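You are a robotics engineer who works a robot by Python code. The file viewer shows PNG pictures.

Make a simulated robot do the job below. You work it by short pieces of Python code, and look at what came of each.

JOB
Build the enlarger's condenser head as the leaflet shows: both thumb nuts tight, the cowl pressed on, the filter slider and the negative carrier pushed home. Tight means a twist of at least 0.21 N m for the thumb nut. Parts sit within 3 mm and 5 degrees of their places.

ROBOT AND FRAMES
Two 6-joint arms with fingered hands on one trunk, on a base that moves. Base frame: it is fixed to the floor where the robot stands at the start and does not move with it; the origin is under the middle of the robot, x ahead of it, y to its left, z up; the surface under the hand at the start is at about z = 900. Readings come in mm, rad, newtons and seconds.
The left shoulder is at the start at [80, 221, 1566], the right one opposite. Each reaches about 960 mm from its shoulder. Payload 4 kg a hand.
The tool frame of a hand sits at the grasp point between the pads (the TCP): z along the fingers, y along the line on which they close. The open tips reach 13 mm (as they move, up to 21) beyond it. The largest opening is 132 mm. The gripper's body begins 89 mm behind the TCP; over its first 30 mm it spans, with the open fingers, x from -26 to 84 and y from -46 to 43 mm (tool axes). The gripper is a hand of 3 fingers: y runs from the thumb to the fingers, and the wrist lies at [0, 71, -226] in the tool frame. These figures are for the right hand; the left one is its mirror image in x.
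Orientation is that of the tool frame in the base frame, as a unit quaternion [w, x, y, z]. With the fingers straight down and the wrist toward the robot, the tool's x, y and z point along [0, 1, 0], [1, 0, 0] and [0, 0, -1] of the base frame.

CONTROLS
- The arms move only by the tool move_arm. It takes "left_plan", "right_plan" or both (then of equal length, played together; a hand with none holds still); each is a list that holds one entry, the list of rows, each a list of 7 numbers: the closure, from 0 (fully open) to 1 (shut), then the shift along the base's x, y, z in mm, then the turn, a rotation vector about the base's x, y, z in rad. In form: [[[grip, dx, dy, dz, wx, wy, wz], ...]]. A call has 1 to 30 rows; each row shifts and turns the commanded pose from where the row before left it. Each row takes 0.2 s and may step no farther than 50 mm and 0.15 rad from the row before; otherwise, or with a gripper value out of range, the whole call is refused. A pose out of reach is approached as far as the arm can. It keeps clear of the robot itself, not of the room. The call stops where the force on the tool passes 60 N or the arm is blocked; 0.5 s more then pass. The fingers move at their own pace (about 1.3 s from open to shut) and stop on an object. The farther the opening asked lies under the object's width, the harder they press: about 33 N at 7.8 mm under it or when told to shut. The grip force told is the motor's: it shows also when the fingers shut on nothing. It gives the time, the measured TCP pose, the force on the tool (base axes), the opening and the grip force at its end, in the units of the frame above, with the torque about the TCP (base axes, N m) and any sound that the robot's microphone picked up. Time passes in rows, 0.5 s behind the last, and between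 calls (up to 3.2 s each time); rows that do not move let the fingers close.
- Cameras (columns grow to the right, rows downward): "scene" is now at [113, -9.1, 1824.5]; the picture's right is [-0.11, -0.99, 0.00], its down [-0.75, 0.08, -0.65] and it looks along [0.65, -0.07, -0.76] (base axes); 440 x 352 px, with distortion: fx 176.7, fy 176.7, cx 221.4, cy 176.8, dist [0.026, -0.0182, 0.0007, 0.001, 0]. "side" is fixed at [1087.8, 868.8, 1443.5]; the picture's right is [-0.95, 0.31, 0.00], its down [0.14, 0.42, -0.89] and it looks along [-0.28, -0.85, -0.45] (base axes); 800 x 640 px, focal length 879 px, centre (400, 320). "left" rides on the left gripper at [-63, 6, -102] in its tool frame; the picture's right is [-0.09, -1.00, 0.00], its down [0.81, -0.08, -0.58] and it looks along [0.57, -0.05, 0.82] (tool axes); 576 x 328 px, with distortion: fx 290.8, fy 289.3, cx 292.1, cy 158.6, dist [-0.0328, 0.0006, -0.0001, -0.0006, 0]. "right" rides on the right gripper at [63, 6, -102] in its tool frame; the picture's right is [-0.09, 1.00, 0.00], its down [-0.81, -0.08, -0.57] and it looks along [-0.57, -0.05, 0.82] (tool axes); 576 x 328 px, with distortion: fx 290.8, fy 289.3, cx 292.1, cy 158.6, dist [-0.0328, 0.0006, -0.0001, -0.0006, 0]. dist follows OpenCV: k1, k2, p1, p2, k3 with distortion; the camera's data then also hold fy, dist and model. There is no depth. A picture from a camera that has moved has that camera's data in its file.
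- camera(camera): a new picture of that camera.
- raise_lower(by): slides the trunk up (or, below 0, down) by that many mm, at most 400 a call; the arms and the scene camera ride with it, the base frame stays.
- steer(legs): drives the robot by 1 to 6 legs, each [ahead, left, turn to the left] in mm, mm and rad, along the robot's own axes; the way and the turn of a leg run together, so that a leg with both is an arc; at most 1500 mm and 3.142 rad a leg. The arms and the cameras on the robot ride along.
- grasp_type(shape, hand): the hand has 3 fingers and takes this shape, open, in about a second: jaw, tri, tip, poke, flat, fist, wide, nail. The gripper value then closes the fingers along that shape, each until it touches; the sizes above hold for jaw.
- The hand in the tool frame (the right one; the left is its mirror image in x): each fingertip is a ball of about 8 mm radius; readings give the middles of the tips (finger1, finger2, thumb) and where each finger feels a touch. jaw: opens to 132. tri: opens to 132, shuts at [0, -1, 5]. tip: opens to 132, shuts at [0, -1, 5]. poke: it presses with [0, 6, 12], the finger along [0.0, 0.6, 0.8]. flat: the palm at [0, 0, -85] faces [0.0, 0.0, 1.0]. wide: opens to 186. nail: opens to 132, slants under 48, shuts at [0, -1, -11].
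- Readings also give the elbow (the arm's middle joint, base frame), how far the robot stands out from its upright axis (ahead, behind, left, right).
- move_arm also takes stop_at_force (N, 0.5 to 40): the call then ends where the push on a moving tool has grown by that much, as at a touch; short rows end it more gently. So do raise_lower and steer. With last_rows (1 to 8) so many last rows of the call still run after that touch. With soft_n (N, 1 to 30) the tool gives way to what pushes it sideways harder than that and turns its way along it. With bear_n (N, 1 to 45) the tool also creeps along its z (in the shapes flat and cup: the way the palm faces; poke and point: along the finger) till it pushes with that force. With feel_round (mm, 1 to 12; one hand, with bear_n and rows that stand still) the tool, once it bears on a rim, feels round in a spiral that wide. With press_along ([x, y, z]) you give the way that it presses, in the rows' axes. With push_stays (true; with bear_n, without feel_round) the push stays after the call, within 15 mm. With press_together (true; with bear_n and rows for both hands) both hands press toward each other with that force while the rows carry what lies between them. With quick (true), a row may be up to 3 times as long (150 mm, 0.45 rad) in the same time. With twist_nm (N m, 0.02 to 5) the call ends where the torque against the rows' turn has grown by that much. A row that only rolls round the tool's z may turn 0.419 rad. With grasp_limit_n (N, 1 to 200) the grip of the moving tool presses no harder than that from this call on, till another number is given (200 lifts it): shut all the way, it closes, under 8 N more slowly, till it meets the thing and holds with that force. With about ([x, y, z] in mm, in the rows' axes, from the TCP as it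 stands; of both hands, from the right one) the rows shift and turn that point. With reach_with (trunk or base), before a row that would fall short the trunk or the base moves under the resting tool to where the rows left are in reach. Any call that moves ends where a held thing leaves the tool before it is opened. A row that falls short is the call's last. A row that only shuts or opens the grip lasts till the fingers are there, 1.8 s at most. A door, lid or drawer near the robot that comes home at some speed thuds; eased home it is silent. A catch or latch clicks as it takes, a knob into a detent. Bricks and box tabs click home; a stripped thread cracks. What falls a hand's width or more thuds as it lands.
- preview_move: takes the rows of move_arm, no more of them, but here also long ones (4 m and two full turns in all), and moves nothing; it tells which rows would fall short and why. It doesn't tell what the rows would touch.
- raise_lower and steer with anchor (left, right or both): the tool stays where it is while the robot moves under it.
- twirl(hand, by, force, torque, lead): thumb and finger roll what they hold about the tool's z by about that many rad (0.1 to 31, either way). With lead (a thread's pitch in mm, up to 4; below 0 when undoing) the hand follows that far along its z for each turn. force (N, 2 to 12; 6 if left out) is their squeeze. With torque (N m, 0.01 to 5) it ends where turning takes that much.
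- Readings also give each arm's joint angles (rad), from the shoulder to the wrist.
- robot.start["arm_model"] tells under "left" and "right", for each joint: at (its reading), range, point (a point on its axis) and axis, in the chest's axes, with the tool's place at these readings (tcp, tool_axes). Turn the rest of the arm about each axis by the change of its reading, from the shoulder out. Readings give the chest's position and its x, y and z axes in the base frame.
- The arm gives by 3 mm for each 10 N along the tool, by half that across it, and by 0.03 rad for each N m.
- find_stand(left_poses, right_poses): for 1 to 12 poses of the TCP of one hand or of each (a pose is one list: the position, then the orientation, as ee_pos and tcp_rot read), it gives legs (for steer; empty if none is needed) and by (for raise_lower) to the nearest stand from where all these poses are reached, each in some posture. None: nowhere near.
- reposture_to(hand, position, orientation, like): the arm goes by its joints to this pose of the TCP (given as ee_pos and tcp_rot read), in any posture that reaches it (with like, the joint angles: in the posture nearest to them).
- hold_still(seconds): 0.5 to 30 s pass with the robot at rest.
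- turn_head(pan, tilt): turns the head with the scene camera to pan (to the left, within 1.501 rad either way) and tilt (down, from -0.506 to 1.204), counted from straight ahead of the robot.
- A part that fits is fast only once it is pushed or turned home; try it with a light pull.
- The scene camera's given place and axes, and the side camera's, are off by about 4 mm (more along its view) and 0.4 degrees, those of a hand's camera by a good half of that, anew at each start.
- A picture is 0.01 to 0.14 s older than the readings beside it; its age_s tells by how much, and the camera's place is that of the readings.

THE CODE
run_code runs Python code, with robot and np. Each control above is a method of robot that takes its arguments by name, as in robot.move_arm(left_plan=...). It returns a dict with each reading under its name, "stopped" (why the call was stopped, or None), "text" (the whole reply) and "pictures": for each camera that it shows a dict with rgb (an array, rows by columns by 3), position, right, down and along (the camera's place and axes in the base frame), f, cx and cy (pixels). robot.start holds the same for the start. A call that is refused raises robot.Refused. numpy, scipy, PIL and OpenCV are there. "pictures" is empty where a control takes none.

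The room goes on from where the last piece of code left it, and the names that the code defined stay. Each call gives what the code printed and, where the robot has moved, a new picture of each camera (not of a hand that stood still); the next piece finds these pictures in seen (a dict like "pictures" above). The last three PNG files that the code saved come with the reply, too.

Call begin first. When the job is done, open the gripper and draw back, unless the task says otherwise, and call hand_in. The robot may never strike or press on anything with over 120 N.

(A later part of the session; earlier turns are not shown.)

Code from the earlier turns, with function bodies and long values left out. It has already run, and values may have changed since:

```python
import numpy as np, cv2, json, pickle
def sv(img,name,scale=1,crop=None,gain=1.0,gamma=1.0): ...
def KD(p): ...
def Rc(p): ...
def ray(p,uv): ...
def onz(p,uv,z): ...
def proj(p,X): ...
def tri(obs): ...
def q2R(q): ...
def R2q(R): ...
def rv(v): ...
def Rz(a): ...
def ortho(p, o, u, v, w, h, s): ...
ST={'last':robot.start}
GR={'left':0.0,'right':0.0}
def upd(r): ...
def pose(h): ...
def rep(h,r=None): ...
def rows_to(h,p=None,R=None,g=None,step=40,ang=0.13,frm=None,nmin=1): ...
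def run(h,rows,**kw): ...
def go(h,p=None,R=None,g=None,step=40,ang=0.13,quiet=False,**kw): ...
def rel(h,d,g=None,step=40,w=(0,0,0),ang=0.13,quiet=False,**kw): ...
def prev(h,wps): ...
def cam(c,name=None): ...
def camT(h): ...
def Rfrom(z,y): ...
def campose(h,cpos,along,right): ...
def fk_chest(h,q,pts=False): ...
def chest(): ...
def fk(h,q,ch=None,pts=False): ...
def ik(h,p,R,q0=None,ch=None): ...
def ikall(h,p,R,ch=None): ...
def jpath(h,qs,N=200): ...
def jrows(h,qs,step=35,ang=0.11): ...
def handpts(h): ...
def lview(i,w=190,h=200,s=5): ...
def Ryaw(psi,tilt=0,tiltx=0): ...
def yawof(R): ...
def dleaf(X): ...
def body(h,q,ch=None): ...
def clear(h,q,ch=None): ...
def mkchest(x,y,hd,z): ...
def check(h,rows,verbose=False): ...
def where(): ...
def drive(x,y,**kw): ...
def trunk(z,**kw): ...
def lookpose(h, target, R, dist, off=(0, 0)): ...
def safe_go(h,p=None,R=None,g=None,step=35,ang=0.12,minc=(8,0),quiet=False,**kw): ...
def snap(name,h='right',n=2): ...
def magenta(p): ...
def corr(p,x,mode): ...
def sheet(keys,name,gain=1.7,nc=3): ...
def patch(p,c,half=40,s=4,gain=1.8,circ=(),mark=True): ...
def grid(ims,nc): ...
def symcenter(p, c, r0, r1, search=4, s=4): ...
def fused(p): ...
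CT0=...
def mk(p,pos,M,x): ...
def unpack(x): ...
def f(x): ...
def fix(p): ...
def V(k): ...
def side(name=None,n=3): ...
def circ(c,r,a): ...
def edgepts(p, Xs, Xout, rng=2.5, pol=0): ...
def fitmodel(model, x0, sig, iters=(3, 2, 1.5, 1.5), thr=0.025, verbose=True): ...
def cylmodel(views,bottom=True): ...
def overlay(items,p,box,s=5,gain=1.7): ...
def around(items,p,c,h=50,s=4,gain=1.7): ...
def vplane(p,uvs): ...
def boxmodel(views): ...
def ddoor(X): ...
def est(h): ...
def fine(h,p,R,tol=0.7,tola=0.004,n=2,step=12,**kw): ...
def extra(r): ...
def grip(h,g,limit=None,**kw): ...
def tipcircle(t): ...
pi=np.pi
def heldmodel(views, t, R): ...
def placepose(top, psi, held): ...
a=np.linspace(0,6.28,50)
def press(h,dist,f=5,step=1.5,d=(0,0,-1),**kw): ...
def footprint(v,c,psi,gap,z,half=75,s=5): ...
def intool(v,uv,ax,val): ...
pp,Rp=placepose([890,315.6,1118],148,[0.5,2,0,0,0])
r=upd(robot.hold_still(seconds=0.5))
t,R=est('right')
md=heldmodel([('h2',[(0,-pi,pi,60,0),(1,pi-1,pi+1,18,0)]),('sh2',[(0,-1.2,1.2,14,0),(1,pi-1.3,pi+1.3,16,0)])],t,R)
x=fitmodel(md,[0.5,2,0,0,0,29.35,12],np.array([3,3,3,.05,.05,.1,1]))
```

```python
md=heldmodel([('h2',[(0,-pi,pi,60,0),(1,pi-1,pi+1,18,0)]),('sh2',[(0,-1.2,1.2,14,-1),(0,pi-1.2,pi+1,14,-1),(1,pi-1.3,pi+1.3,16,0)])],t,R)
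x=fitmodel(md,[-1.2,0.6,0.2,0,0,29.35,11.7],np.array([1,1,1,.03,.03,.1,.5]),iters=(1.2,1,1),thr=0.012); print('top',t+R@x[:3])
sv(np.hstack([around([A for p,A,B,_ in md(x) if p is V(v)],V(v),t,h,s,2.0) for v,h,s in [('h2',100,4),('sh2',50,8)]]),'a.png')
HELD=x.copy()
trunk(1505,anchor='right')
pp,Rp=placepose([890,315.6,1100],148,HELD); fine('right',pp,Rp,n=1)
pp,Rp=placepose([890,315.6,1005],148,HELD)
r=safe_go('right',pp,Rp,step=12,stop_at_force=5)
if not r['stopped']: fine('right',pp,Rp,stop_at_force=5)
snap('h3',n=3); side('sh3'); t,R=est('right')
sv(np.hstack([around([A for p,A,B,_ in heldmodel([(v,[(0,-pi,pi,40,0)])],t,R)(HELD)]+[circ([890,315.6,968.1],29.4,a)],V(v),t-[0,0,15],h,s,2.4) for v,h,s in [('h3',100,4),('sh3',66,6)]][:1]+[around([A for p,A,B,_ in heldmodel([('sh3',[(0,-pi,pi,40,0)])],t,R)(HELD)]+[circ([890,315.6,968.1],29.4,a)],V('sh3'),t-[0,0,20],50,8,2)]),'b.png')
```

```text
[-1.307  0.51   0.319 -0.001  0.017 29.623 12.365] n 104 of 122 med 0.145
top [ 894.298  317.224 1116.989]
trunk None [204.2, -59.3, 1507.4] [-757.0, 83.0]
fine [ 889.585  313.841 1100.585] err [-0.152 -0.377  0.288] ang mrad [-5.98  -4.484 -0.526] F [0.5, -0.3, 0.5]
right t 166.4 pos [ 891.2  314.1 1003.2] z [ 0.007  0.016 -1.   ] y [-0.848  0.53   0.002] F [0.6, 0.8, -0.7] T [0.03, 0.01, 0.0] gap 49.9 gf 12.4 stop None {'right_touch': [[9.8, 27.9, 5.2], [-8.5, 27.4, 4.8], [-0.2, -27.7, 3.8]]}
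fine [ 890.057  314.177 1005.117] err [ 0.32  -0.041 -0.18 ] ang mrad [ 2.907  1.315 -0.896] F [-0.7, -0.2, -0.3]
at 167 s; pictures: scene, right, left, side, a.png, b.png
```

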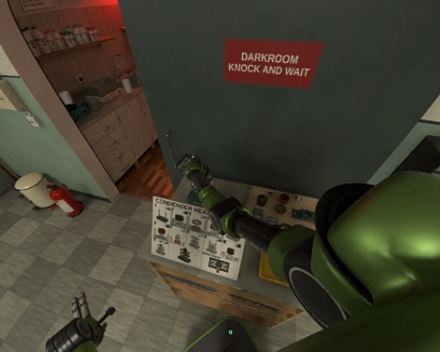

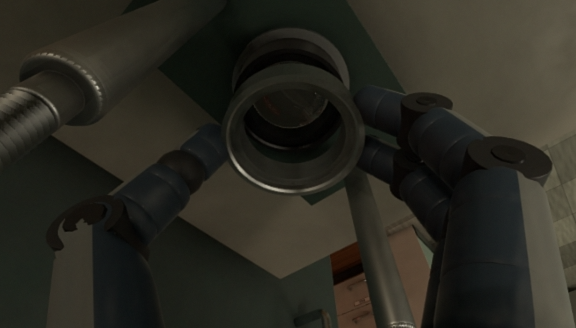

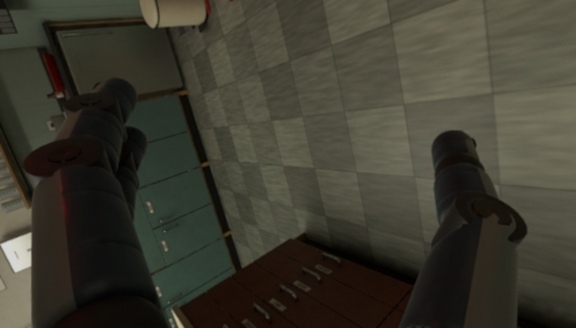

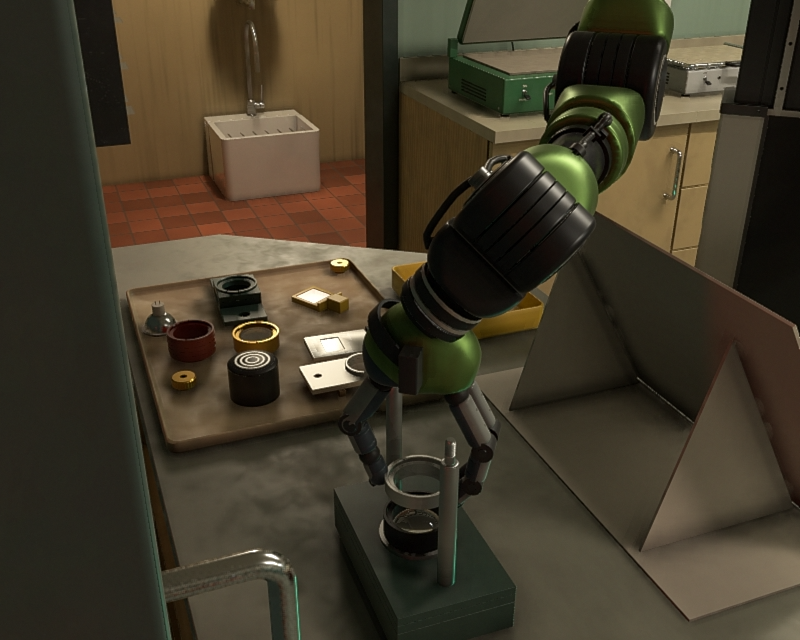

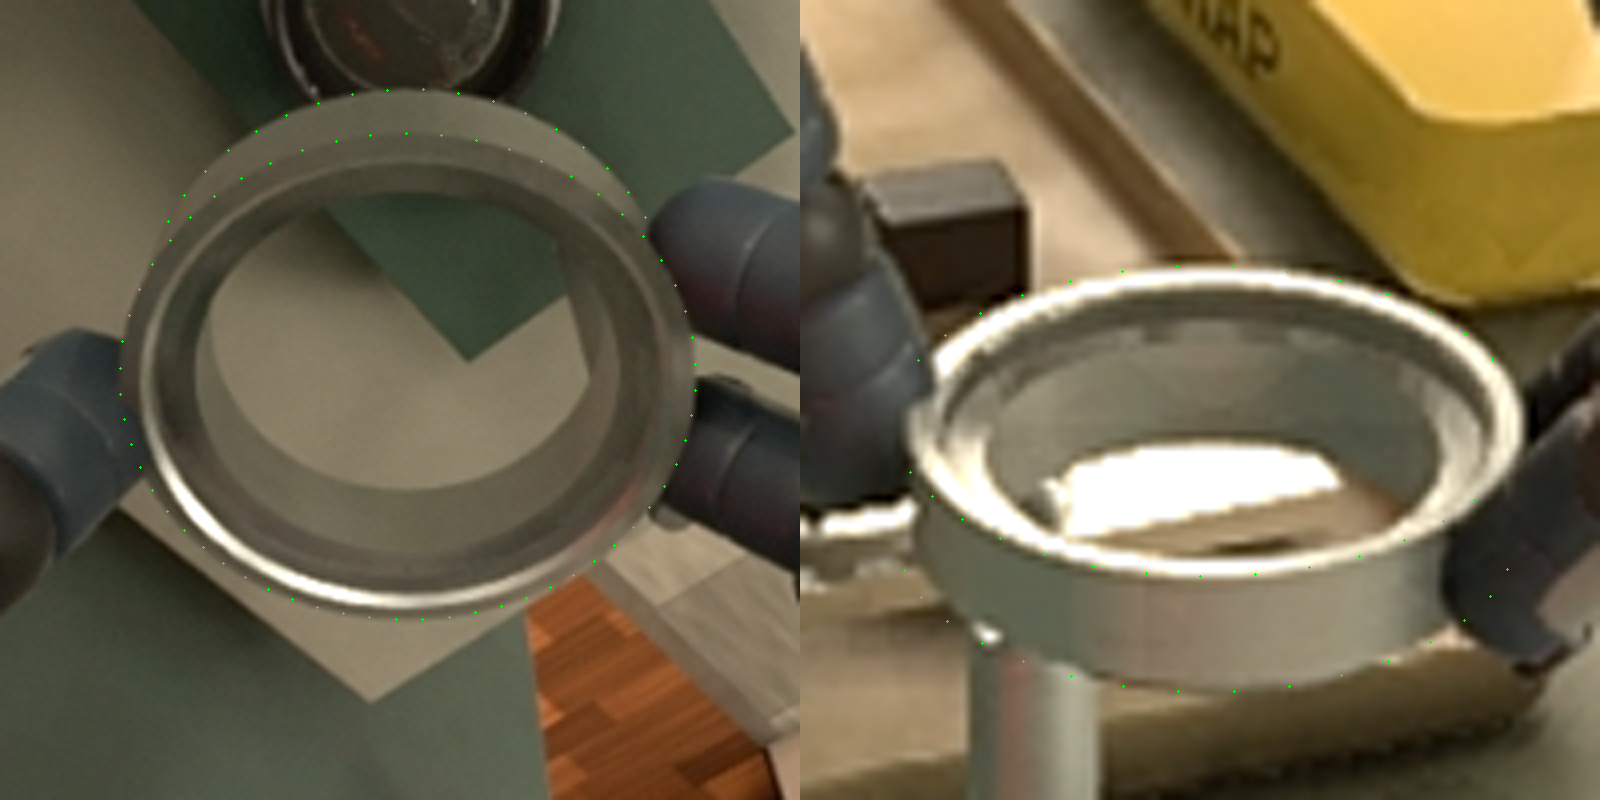

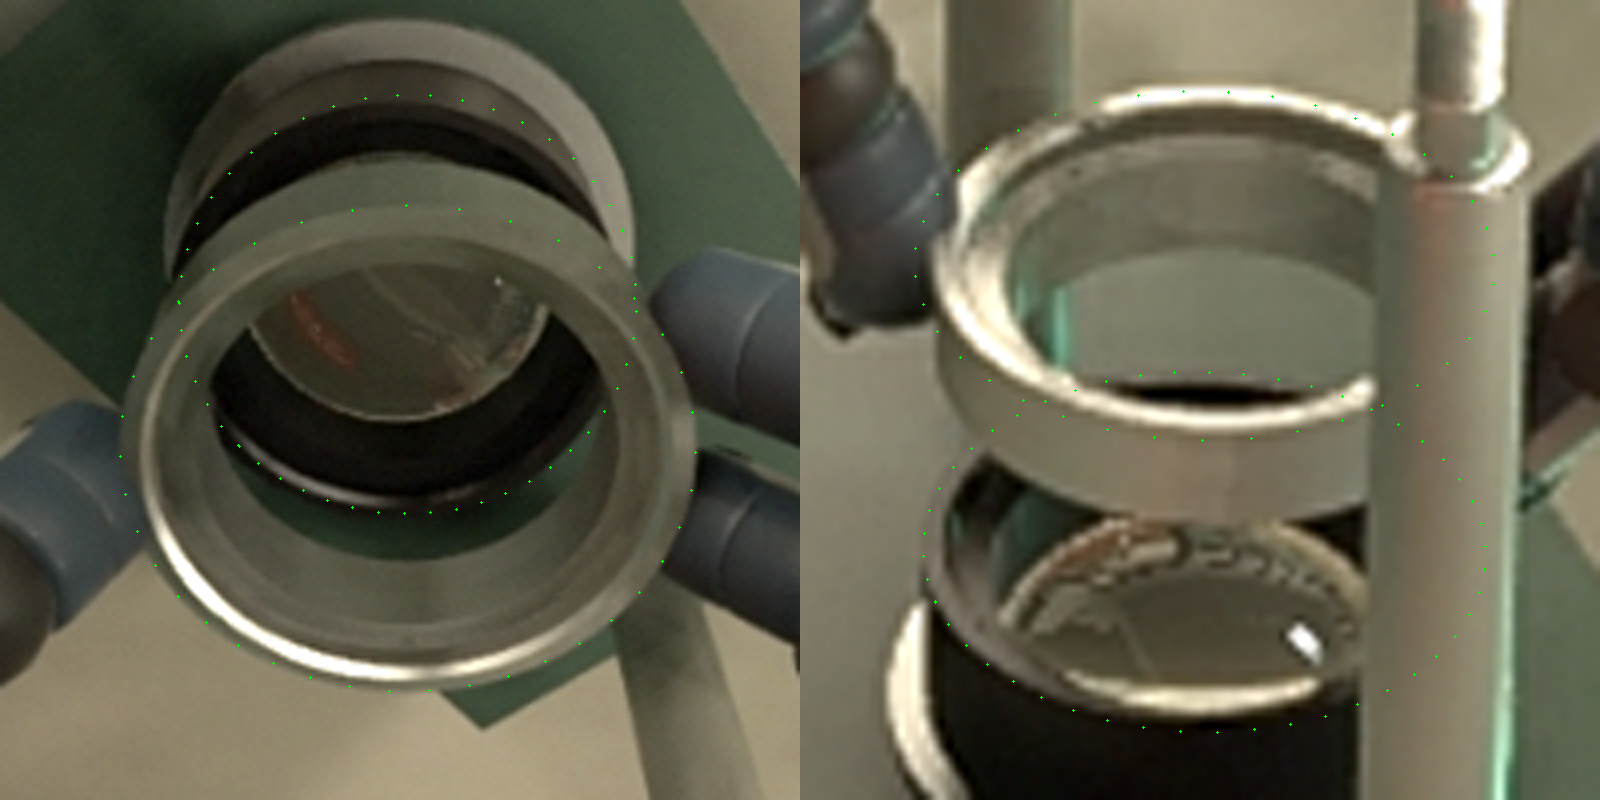

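```python
run('right',[[GR['right'],0.9,0.3,-5,0,0,0]]+[[GR['right'],0,0,-5,0,0,0]]*2,stop_at_force=5)
r,t,R=press('right',14,4); print('top',t+R@HELD[:3]); print(extra(r))
sv(around([circ([890,315.6,980.1],29.4,a)],side('sh2'),[890,315,970],60,7),'a.png')
```

```text
press [888.661 314.599 980.917] [ 0.007  0.017 -1.   ] F [-0.9, -0.7, 1.4] T [-0.04, -0.01, 0.01] stopped in row 10 (right hand): the forc []
top [888.923 315.983 980.623]
['right_ft_force: [-0.9, -0.7, 1.4]', 'right_ft_torque: [-0.04, -0.01, 0.01]', 'right_finger_gap: 49.9', 'right_grasp_force: 11.6', 'right_fingertips: [[12.0, 33.2, 4.2], [-12.5, 33.2, 4.8], [-0.6, -34.0, 4.3]]', 'right_touch: [[7.7, 27.6, 5.0], [-9.4, 27.3, 4.6], [0.5, -27.4, 4.7]]', "stopped in row 10 (right hand): the force on the tool changed by as much as was asked; the commanded pose now lies on the row's line, as far along as the tool got"]
at 171 s; pictures: scene, right, side, a.png
```

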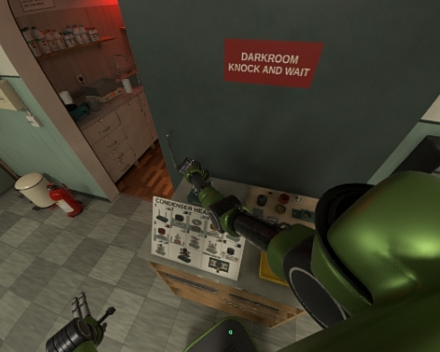

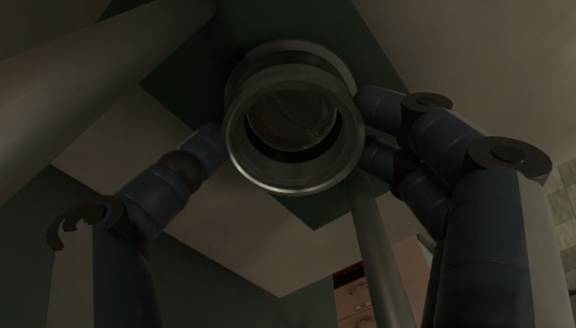

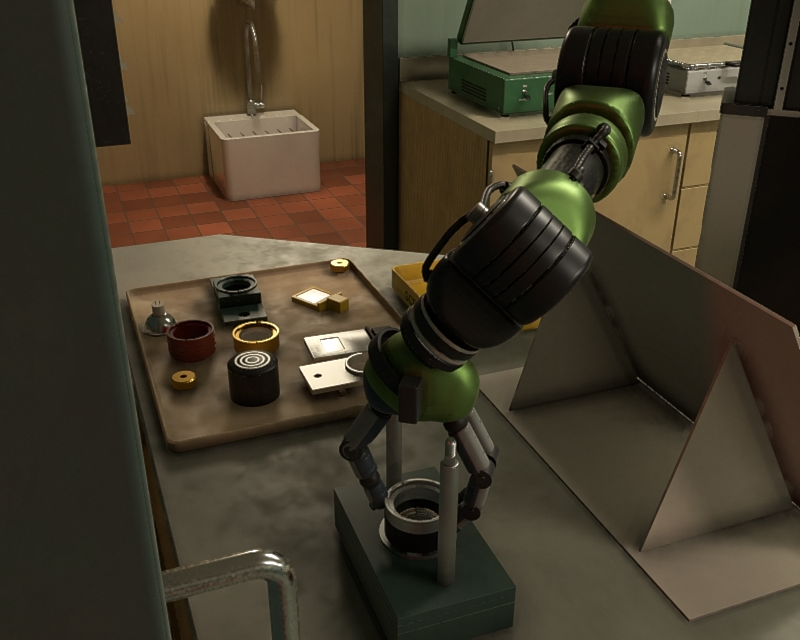

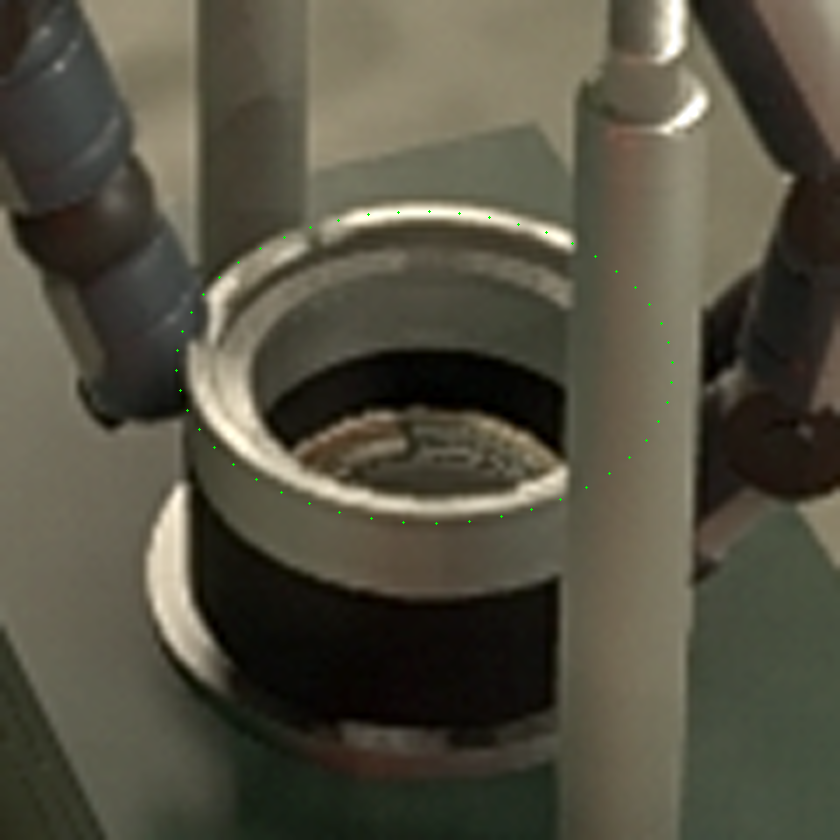

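```python
def release_rise(name,g=0.46,ztop=1122,psi=148):
    grip('right',g); t,R=est('right')
    safe_go('right',t+[0,0,45],Ryaw(psi),step=8,stop_at_force=5,quiet=True); snap(name)
    safe_go('right',[t[0],t[1],max(ztop,t[2]+46)],Ryaw(psi),step=20); side('s'+name)
def showtop(name,z,r=29.4,fn='a.png'):
    sv(np.hstack([patch(V(name),[890,315.6,z],45,6,2.2,circ=[r]),patch(V('s'+name),[890,315.6,z],45,6,1.6,circ=[r]),around([],V('s'+name),[890,315,z-10],54,5)]),fn)
release_rise('k4'); showtop('k4',980.4)
trunk(1585,anchor='right')
safe_go('right',[940,100,1125],Ryaw(140))
safe_go('right',[951.5,-132,1000],Ryaw(112),g=0.46); fine('right',[951.5,-132,980],Ryaw(112))
snap('k5',n=3); side('sk5')
sv(np.hstack([footprint('k5',(951.5,-132),112,71,930),footprint('sk5',(951.5,-132),112,71,930)]),'b.png')
```

```text
['right_ft_force: [-0.3, -0.1, -0.9]', 'right_mean force: [0.22, -0.2, 0.58]', 'right_ft_torque: [-0.03, 0.01, -0.02]', 'right_finger_gap: 71.0', 'right_grasp_force: 0.0', 'right_fingertips: [[12.2, 44.5, 5.3], [-11.5, 43.2, 5.1], [0.1, -44.9, 3.6]]']
right t 176.2 pos [ 889.8  312.8 1120.2] z [ 0.006 -0.003 -1.   ] y [-0.848  0.53  -0.007] F [0.1, -0.7, -0.7] T [-0.01, -0.01, 0.01] gap 71.0 gf 0.0 stop None {}
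trunk None [204.8, -58.6, 1579.8] [-836.0, 4.0]
right t 180.1 pos [ 939.8   98.4 1126.8] z [-0.002  0.004 -1.   ] y [-0.764  0.645  0.004] F [-0.2, 0.9, -0.4] T [0.02, 0.01, -0.02] gap 71.0 gf 0.0 stop None {}
right t 182.9 pos [ 950.5 -131.4  999.8] z [-0.004  0.001 -1.   ] y [-0.379  0.925  0.003] F [-0.6, 0.2, 0.0] T [-0.01, 0.02, 0.04] gap 71.0 gf 0.1 stop None {}
fine [ 951.759 -132.595  980.097] err [ 0.259 -0.595  0.097] ang mrad [ 2.529  0.006 -5.506] F [0.2, 0.3, -0.5]
at 184 s; pictures: scene, right, left, side, a.png, b.png
```

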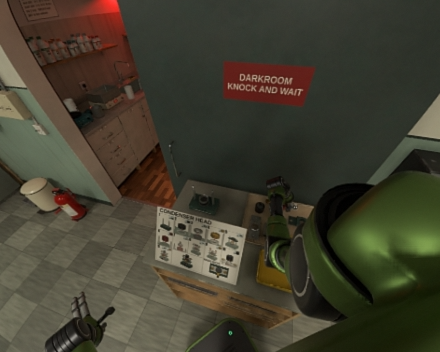

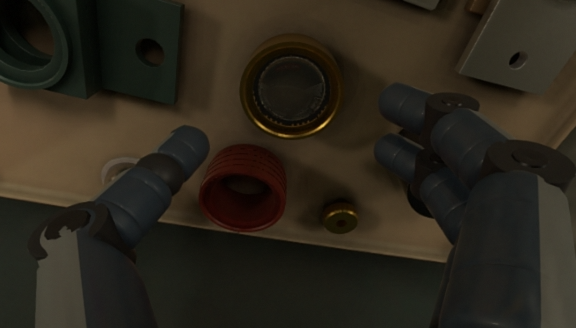

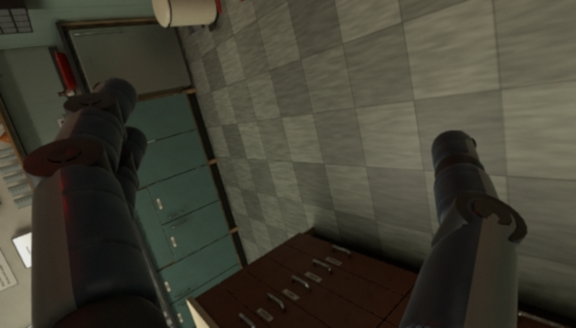

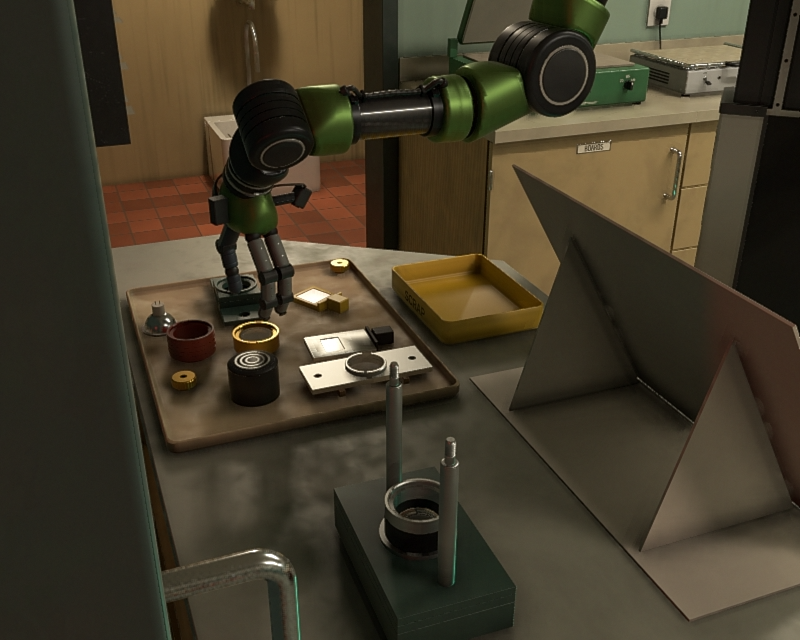

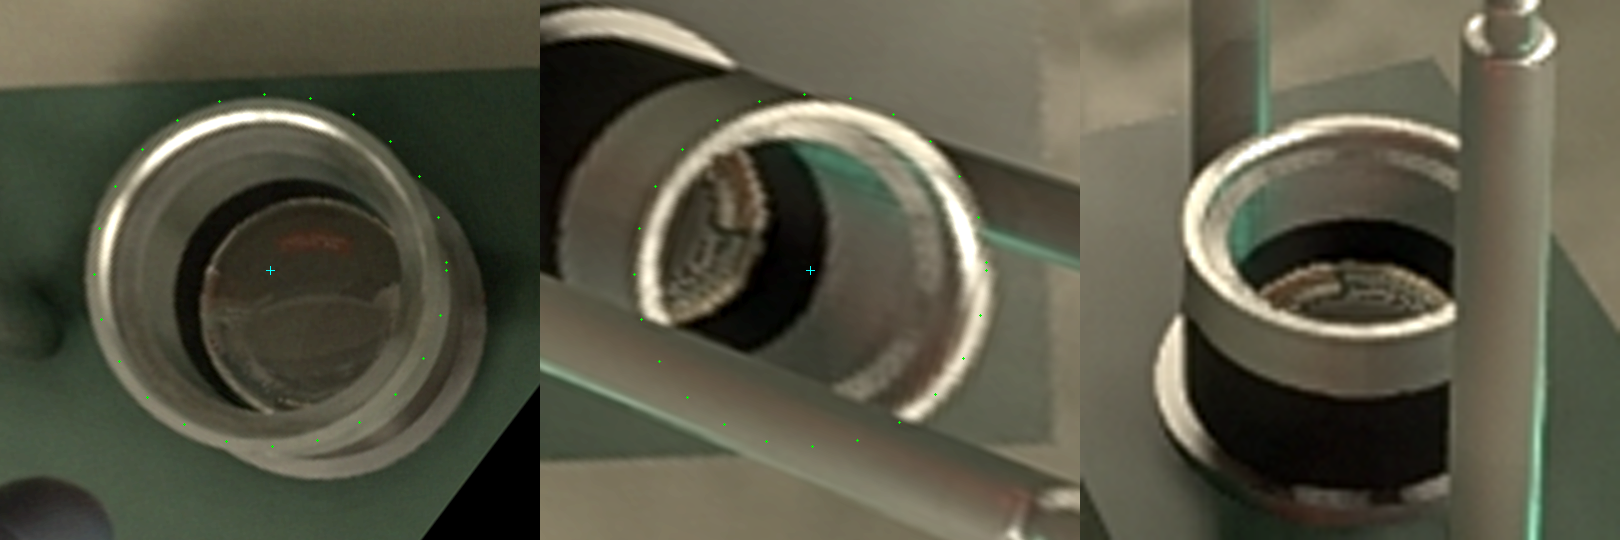

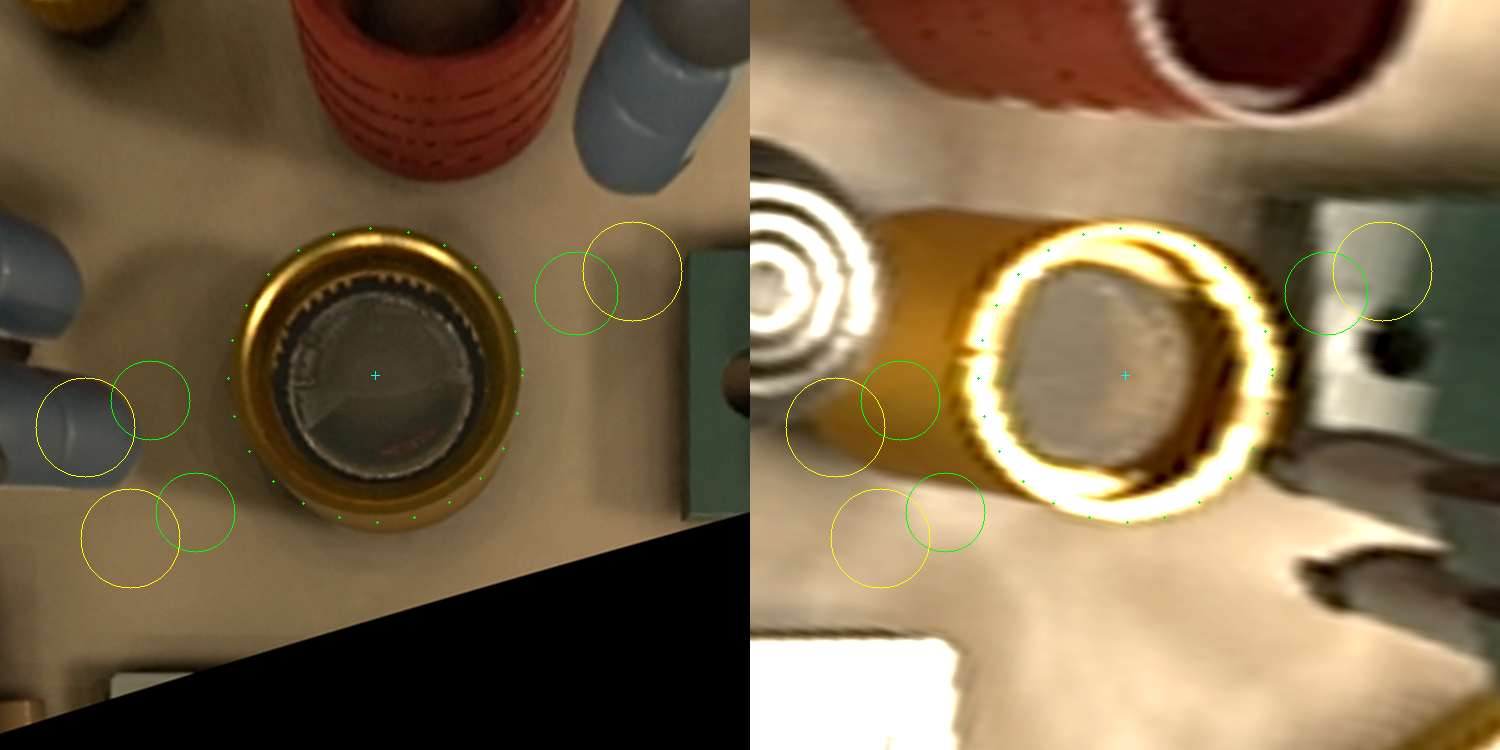

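```python
def pick(c,z,psi,force,g=0.75):
    R=Ryaw(psi); fine('right',[c[0],c[1],z+20],R,step=10,n=1,stop_at_force=4)
    r=fine('right',[c[0],c[1],z],R,step=3,n=2,tol=1.0,tola=0.01,stop_at_force=3)
    if r and r['stopped']: print(extra(r)); return False
    r=grip('right',g,force); print(tipcircle(r['right_fingertips']))
    r=run('right',[[g,0,0,4,0,0,0]]*3+[[g,0,0,12,0,0,0]]*5,stop_at_force=10); print(extra(r)); return True
if pick((952.3,-133),925,112,15):
    safe_go('right',[945,60,1125],Ryaw(135),step=30)
    pp,Rp=placepose([890,315.6,1125],148,[0,1.5,-4.5,0,0]); safe_go('right',pp,Rp,step=25)
    r=upd(robot.hold_still(seconds=0.5)); print(extra(r))
    snap('h4',n=3); side('sh4'); t,R=est('right'); tc=tipcircle(r['right_fingertips'])[0]
    md=heldmodel([('h4',[(0,-pi,pi,60,0),(1,pi-1,pi+1,18,0)]),('sh4',[(0,-1.2,1.2,14,-1),(0,pi-1.2,pi+1,14,-1),(1,pi-1.3,pi+1.3,16,0)])],t,R)
    x=fitmodel(md,[tc[0],tc[1],-4.3,0,0,29.45,20],np.array([2,2,2,.04,.04,.1,.5]),iters=(3,2,1.2,1),thr=0.012); print('top',t+R@x[:3])
    sv(np.hstack([around([A for p,A,B,_ in md(x) if p is V(v)],V(v),t,h,s,2.0) for v,h,s in [('h4',100,4),('sh4',50,8)]]),'a.png')
```

```text
fine [ 951.367 -132.428  943.756] err [-0.933  0.572 -1.244] ang mrad [-4.969 -0.321  5.066] F [-0.3, 0.3, -0.5]
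fine [ 953.433 -132.894  926.1  ] err [1.133 0.106 1.1  ] ang mrad [-0.475 -4.663  2.167] F [0.8, 0.4, 0.0]
['right_ft_force: [0.5, -0.6, -0.1]', 'right_mean force: [-0.01, 0.06, -0.1]', 'right_ft_torque: [-0.02, 0.02, 0.0]', 'right_finger_gap: 50.4', 'right_grasp_force: 14.7', 'right_fingertips: [[12.0, 33.7, 5.3], [-12.1, 34.1, 5.1], [-0.2, -33.5, 3.7]]', 'right_touch: [[10.6, 28.2, 5.3], [-9.3, 29.4, 5.0], [-0.1, -27.0, 2.8]]']
(array([-0.591,  1.279]), np.float64(26.780707432675122))
['right_ft_force: [-0.5, -0.7, -1.6]', 'right_ft_torque: [0.02, 0.01, 0.01]', 'right_finger_gap: 50.4', 'right_grasp_force: 15.0', 'right_fingertips: [[12.0, 33.7, 5.3], [-12.1, 34.1, 5.1], [-0.2, -33.5, 3.7]]', 'right_touch: [[10.3, 27.5, 4.9], [-8.7, 29.2, 4.3], [0.0, -27.8, 2.8]]']
right t 196.0 pos [ 942.9   61.8 1128.1] z [ 0.  0. -1.] y [-0.707  0.707  0.   ] F [-0.3, -0.2, -2.4] T [0.0, 0.01, 0.02] gap 50.4 gf 14.8 stop None {'right_touch': [[9.8, 28.1, 4.9], [-9.2, 29.3, 5.4], [0.3, -26.8, 3.4]]}
right t 198.9 pos [ 892.5  313.6 1118.3] z [ 0.001 -0.002 -1.   ] y [-0.849  0.528 -0.002] F [0.4, 0.0, -2.5] T [0.01, 0.0, 0.0] gap 50.3 gf 15.5 stop None {'right_touch': [[9.4, 28.2, 4.5], [-9.6, 28.1, 5.0], [0.0, -26.9, 3.7]]}
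['right_ft_force: [0.1, 0.2, -1.0]', 'right_mean force: [0.24, 0.03, -1.47]', 'right_ft_torque: [0.02, 0.03, 0.0]', 'right_finger_gap: 50.3', 'right_grasp_force: 15.3', 'right_fingertips: [[11.6, 33.1, 5.1], [-12.1, 34.1, 5.1], [0.5, -32.8, 4.3]]', 'right_touch: [[9.7, 27.8, 4.4], [-8.7, 28.9, 4.6], [0.4, -27.5, 4.3]]']
[-1.717  1.352 -3.233  0.007  0.012 29.444 20.142] n 110 of 122 med 0.18
top [ 891.975  316.648 1122.169]
at 199 s; pictures: scene, right, side, a.png
```

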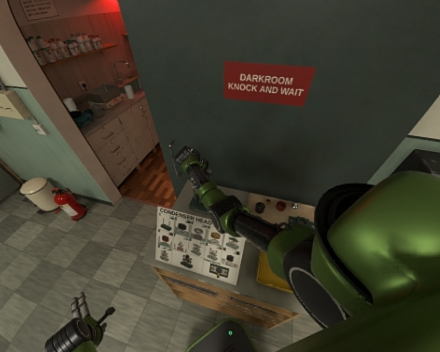

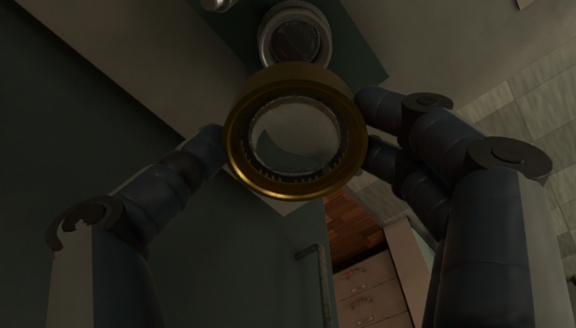

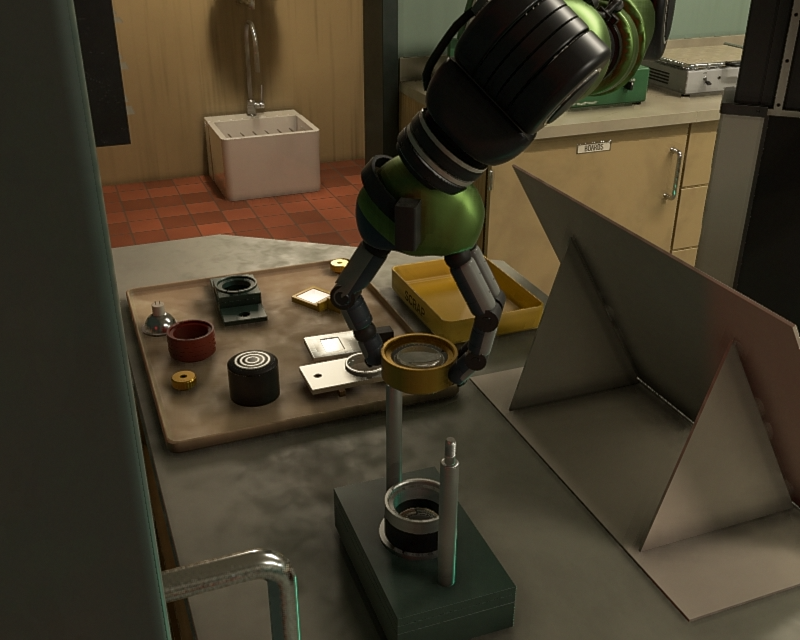

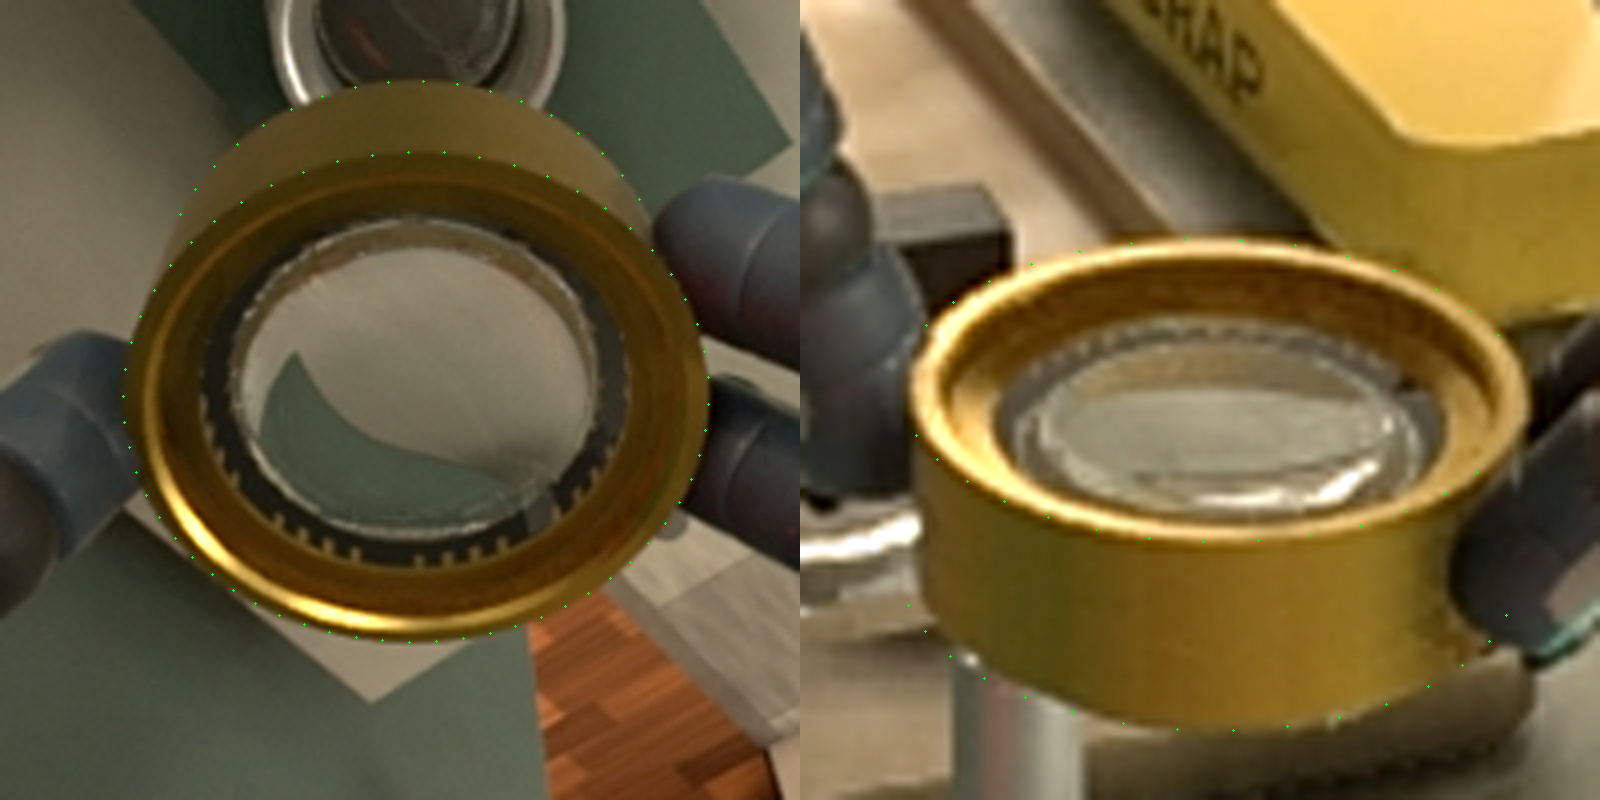

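```python
HELD=x.copy()
trunk(1520,anchor='right')
AX=[890.0,315.8]
pp,Rp=placepose(AX+[1105],148,HELD); fine('right',pp,Rp,n=1)
pp,Rp=placepose(AX+[1020],148,HELD)
r=safe_go('right',pp,Rp,step=12,stop_at_force=5)
pp,Rp=placepose(AX+[1012],148,HELD)
if not r['stopped']: fine('right',pp,Rp,stop_at_force=5,step=5)
r,t,R=press('right',15,4); print('top',t+R@HELD[:3]); print(extra(r))
sv(around([circ([889.6,315.6,1000.5],29.4,a)],side('sh2'),[890,315,985],60,7),'a.png')
```

```text
trunk None [204.8, -58.1, 1523.0] [-776.0, 64.0]
fine [ 889.538  312.684 1101.177] err [-0.699 -0.988 -0.562] ang mrad [ 1.05  -2.268 -2.432] F [-0.8, 0.2, -1.0]
right t 206.1 pos [ 889.2  312.8 1016. ] z [-0.001  0.013 -1.   ] y [-0.846  0.534  0.008] F [-0.5, -1.0, -1.7] T [-0.01, -0.01, 0.01] gap 50.3 gf 14.7 stop None {'right_touch': [[9.7, 27.7, 4.7], [-8.8, 29.6, 4.9], [-0.4, -26.7, 4.6]]}
fine [ 890.226  314.275 1008.504] err [-0.01   0.603 -0.234] ang mrad [-0.133  1.882  4.618] F [-0.1, 0.1, -1.8]
press [890.361 315.037 997.547] [-0.001  0.012 -1.   ] F [-0.4, 0.0, 0.2] T [0.0, 0.04, 0.0] stopped in row 10 (right hand): the forc []
top [ 890.118  317.169 1000.806]
['right_ft_force: [-0.4, 0.0, 0.2]', 'right_ft_torque: [0.0, 0.04, 0.0]', 'right_finger_gap: 50.3', 'right_grasp_force: 15.4', 'right_fingertips: [[11.6, 33.1, 5.1], [-11.8, 33.3, 5.1], [0.5, -32.8, 4.3]]', 'right_touch: [[10.3, 28.7, 4.7], [-9.8, 27.9, 5.0], [0.5, -26.2, 3.3]]', "stopped in row 10 (right hand): the force on the tool changed by as much as was asked; the commanded pose now lies on the row's line, as far along as the tool got"]
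at 210 s; pictures: scene, right, left, side, a.png
```

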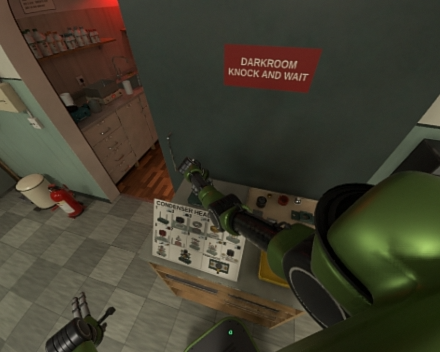

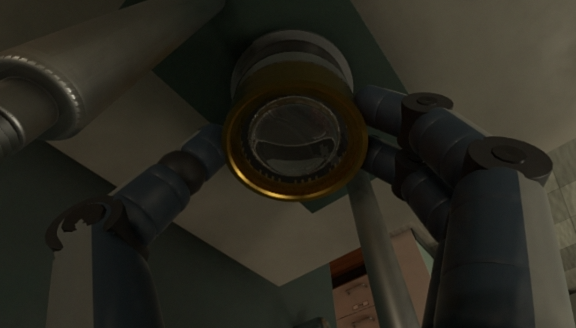

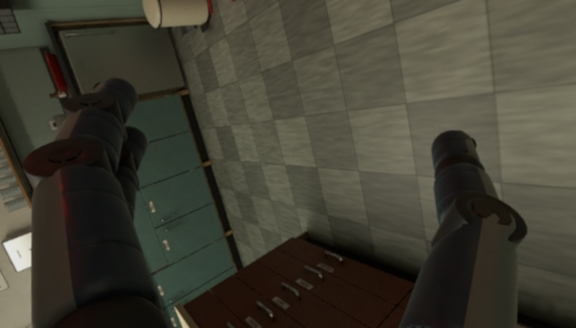

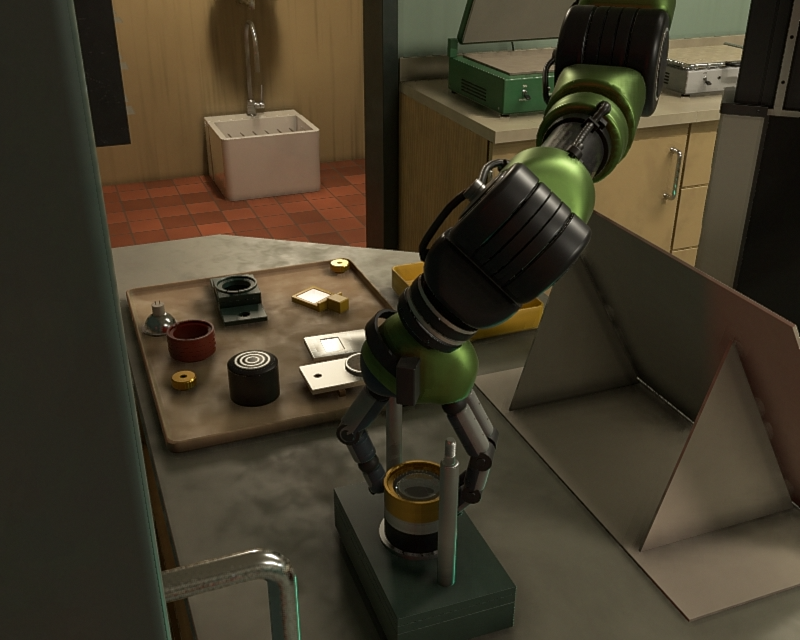

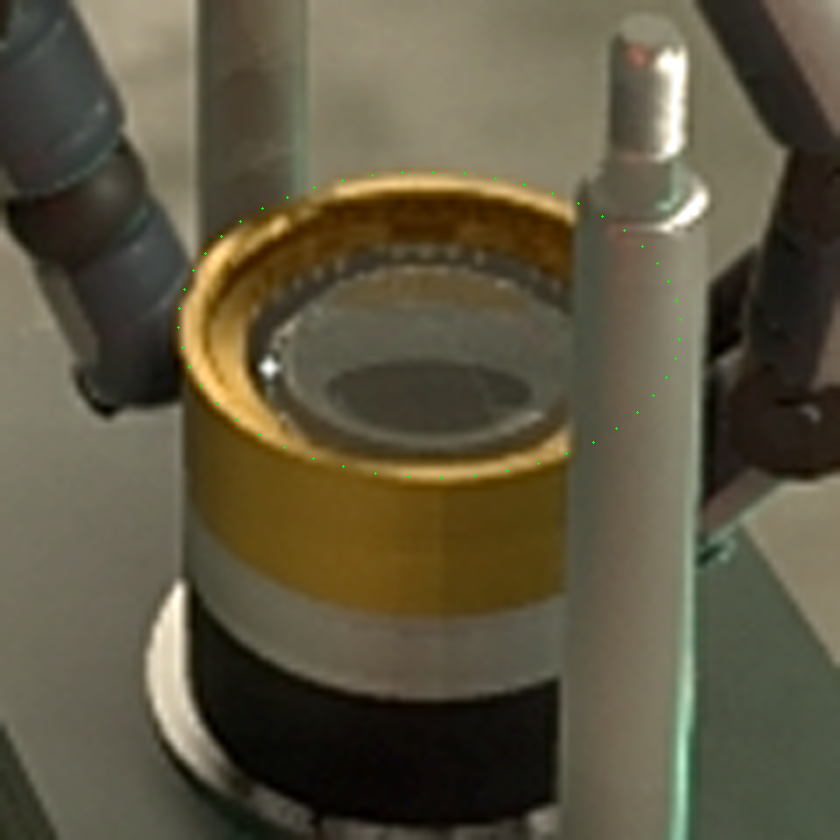

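```python
release_rise('k6'); showtop('k6',1000.5)
trunk(1585,anchor='right')
safe_go('right',[940,100,1125],Ryaw(140))
safe_go('right',[900,-250,1100],Ryaw(100))
for z in [1585,1550,1520,1480]:
  ch=(np.array([204,-59,z]),chest()[1])
  for tz,psi in [(927,0),(945,0),(965,0),(965,20),(990,40),(1000,-70)]:
    q,e,m_=ik('right',np.array([955,-273,tz]),Ryaw(psi),[1.0,0.8,0,0.5,0,-1.9,-np.radians(psi)],ch); print(z,tz,psi,q,round(e,1),clear('right',q,ch))
```

```text
['right_ft_force: [-0.1, -1.2, 0.4]', 'right_mean force: [-0.08, 0.11, 0.16]', 'right_ft_torque: [0.0, -0.02, 0.0]', 'right_finger_gap: 70.6', 'right_grasp_force: 0.1', 'right_fingertips: [[11.6, 42.3, 5.0], [-12.3, 42.9, 4.9], [0.1, -43.7, 4.0]]']
right t 216.2 pos [ 889.5  312.  1122.1] z [-0.007  0.001 -1.   ] y [-0.847  0.531  0.006] F [0.5, 0.3, 0.8] T [-0.03, 0.01, -0.02] gap 70.6 gf 0.0 stop None {}
trunk None [204.7, -57.8, 1583.3] [-838.0, 2.0]
right t 220.0 pos [ 940.5   98.9 1126. ] z [-0.001 -0.003 -1.   ] y [-0.77   0.639 -0.001] F [0.4, 0.1, 0.7] T [0.01, 0.01, -0.02] gap 70.6 gf 0.0 stop None {}
right t 223.2 pos [ 898.6 -250.6 1098.2] z [ 0.004 -0.004 -1.   ] y [-0.167  0.986 -0.004] F [0.0, 0.2, 0.0] T [0.0, -0.02, 0.03] gap 70.7 gf 0.1 stop None {}
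1585 927 0 [ 1.107  0.85   0.     0.211 -0.143 -1.665 -0.188] 22.1 (237, 86)
1585 945 0 [ 1.107  0.873  0.     0.212 -0.144 -1.713 -0.193] 15.2 (243, 77)
1585 965 0 [ 1.107  0.899  0.     0.212 -0.145 -1.765 -0.198] 7.8 (250, 67)
1585 965 20 [ 1.069  0.894  0.     0.212 -0.337 -1.713 -0.473] 2.8 (241, 63)
1585 990 40 [ 1.038  0.674  0.     0.712 -0.527 -1.852 -0.875] 0.0 (179, 70)
1585 1000 -70 [ 1.233  0.653  0.     0.781  0.543 -1.878  0.924] 0.0 (214, 96)
1550 927 0 [ 1.107  0.895  0.     0.211 -0.144 -1.757 -0.197] 8.9 (226, 68)
1550 945 0 [ 1.106  0.918  0.     0.212 -0.146 -1.804 -0.202] 2.5 (232, 60)
1550 965 0 [ 1.106  0.815  0.     0.479 -0.154 -1.976 -0.229] 0.0 (205, 56)
1550 965 20 [ 1.069  0.746  0.     0.61  -0.361 -1.959 -0.563] 0.0 (180, 59)
1550 990 40 [ 1.037  0.636  0.     0.884 -0.552 -1.966 -0.947] 0.0 (152, 70)
1550 1000 -70 [ 1.233  0.624  0.     0.934  0.568 -1.984  0.995] 0.0 (192, 96)
1520 927 0 [ 1.106  0.855  0.     0.374 -0.15  -1.912 -0.218] 0.0 (198, 56)
1520 945 0 [ 1.106  0.816  0.     0.502 -0.156 -2.007 -0.234] 2.6 (189, 53)
1520 965 0 [ 1.106  0.895  0.     0.392 -0.156 -2.007 -0.233] 12.0 (208, 41)
1520 965 20 [ 1.07   0.787  0.     0.6   -0.372 -2.007 -0.59 ] 11.6 (174, 47)
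1520 990 40 [ 1.04   0.632  0.     0.962 -0.573 -2.007 -1.008] 10.0 (138, 69)
1520 1000 -70 [ 1.229  0.622  0.     1.005  0.59  -2.007  1.058] 13.4 (180, 90)
1480 927 0 [ 1.106  0.903  0.     0.38  -0.156 -2.007 -0.233] 12.8 (188, 39)
1480 945 0 [ 1.106  1.093  0.     0.035 -0.147 -1.879 -0.208] 17.8 (232, 32)
1480 965 0 [ 1.106  1.119  0.     0.035 -0.149 -1.926 -0.214] 23.4 (237, 24)
1480 965 20 [ 1.069  0.974  0.     0.325 -0.366 -2.007 -0.57 ] 30.0 (196, 18)
1480 990 40 [ 1.046  0.617  0.     1.071 -0.607 -2.007 -1.101] 34.0 (127, 72)
1480 1000 -70 [ 1.224  0.6    0.     1.129  0.625 -2.007  1.153] 36.5 (168, 83)
at 223 s; pictures: scene, right, left, side, a.png
```

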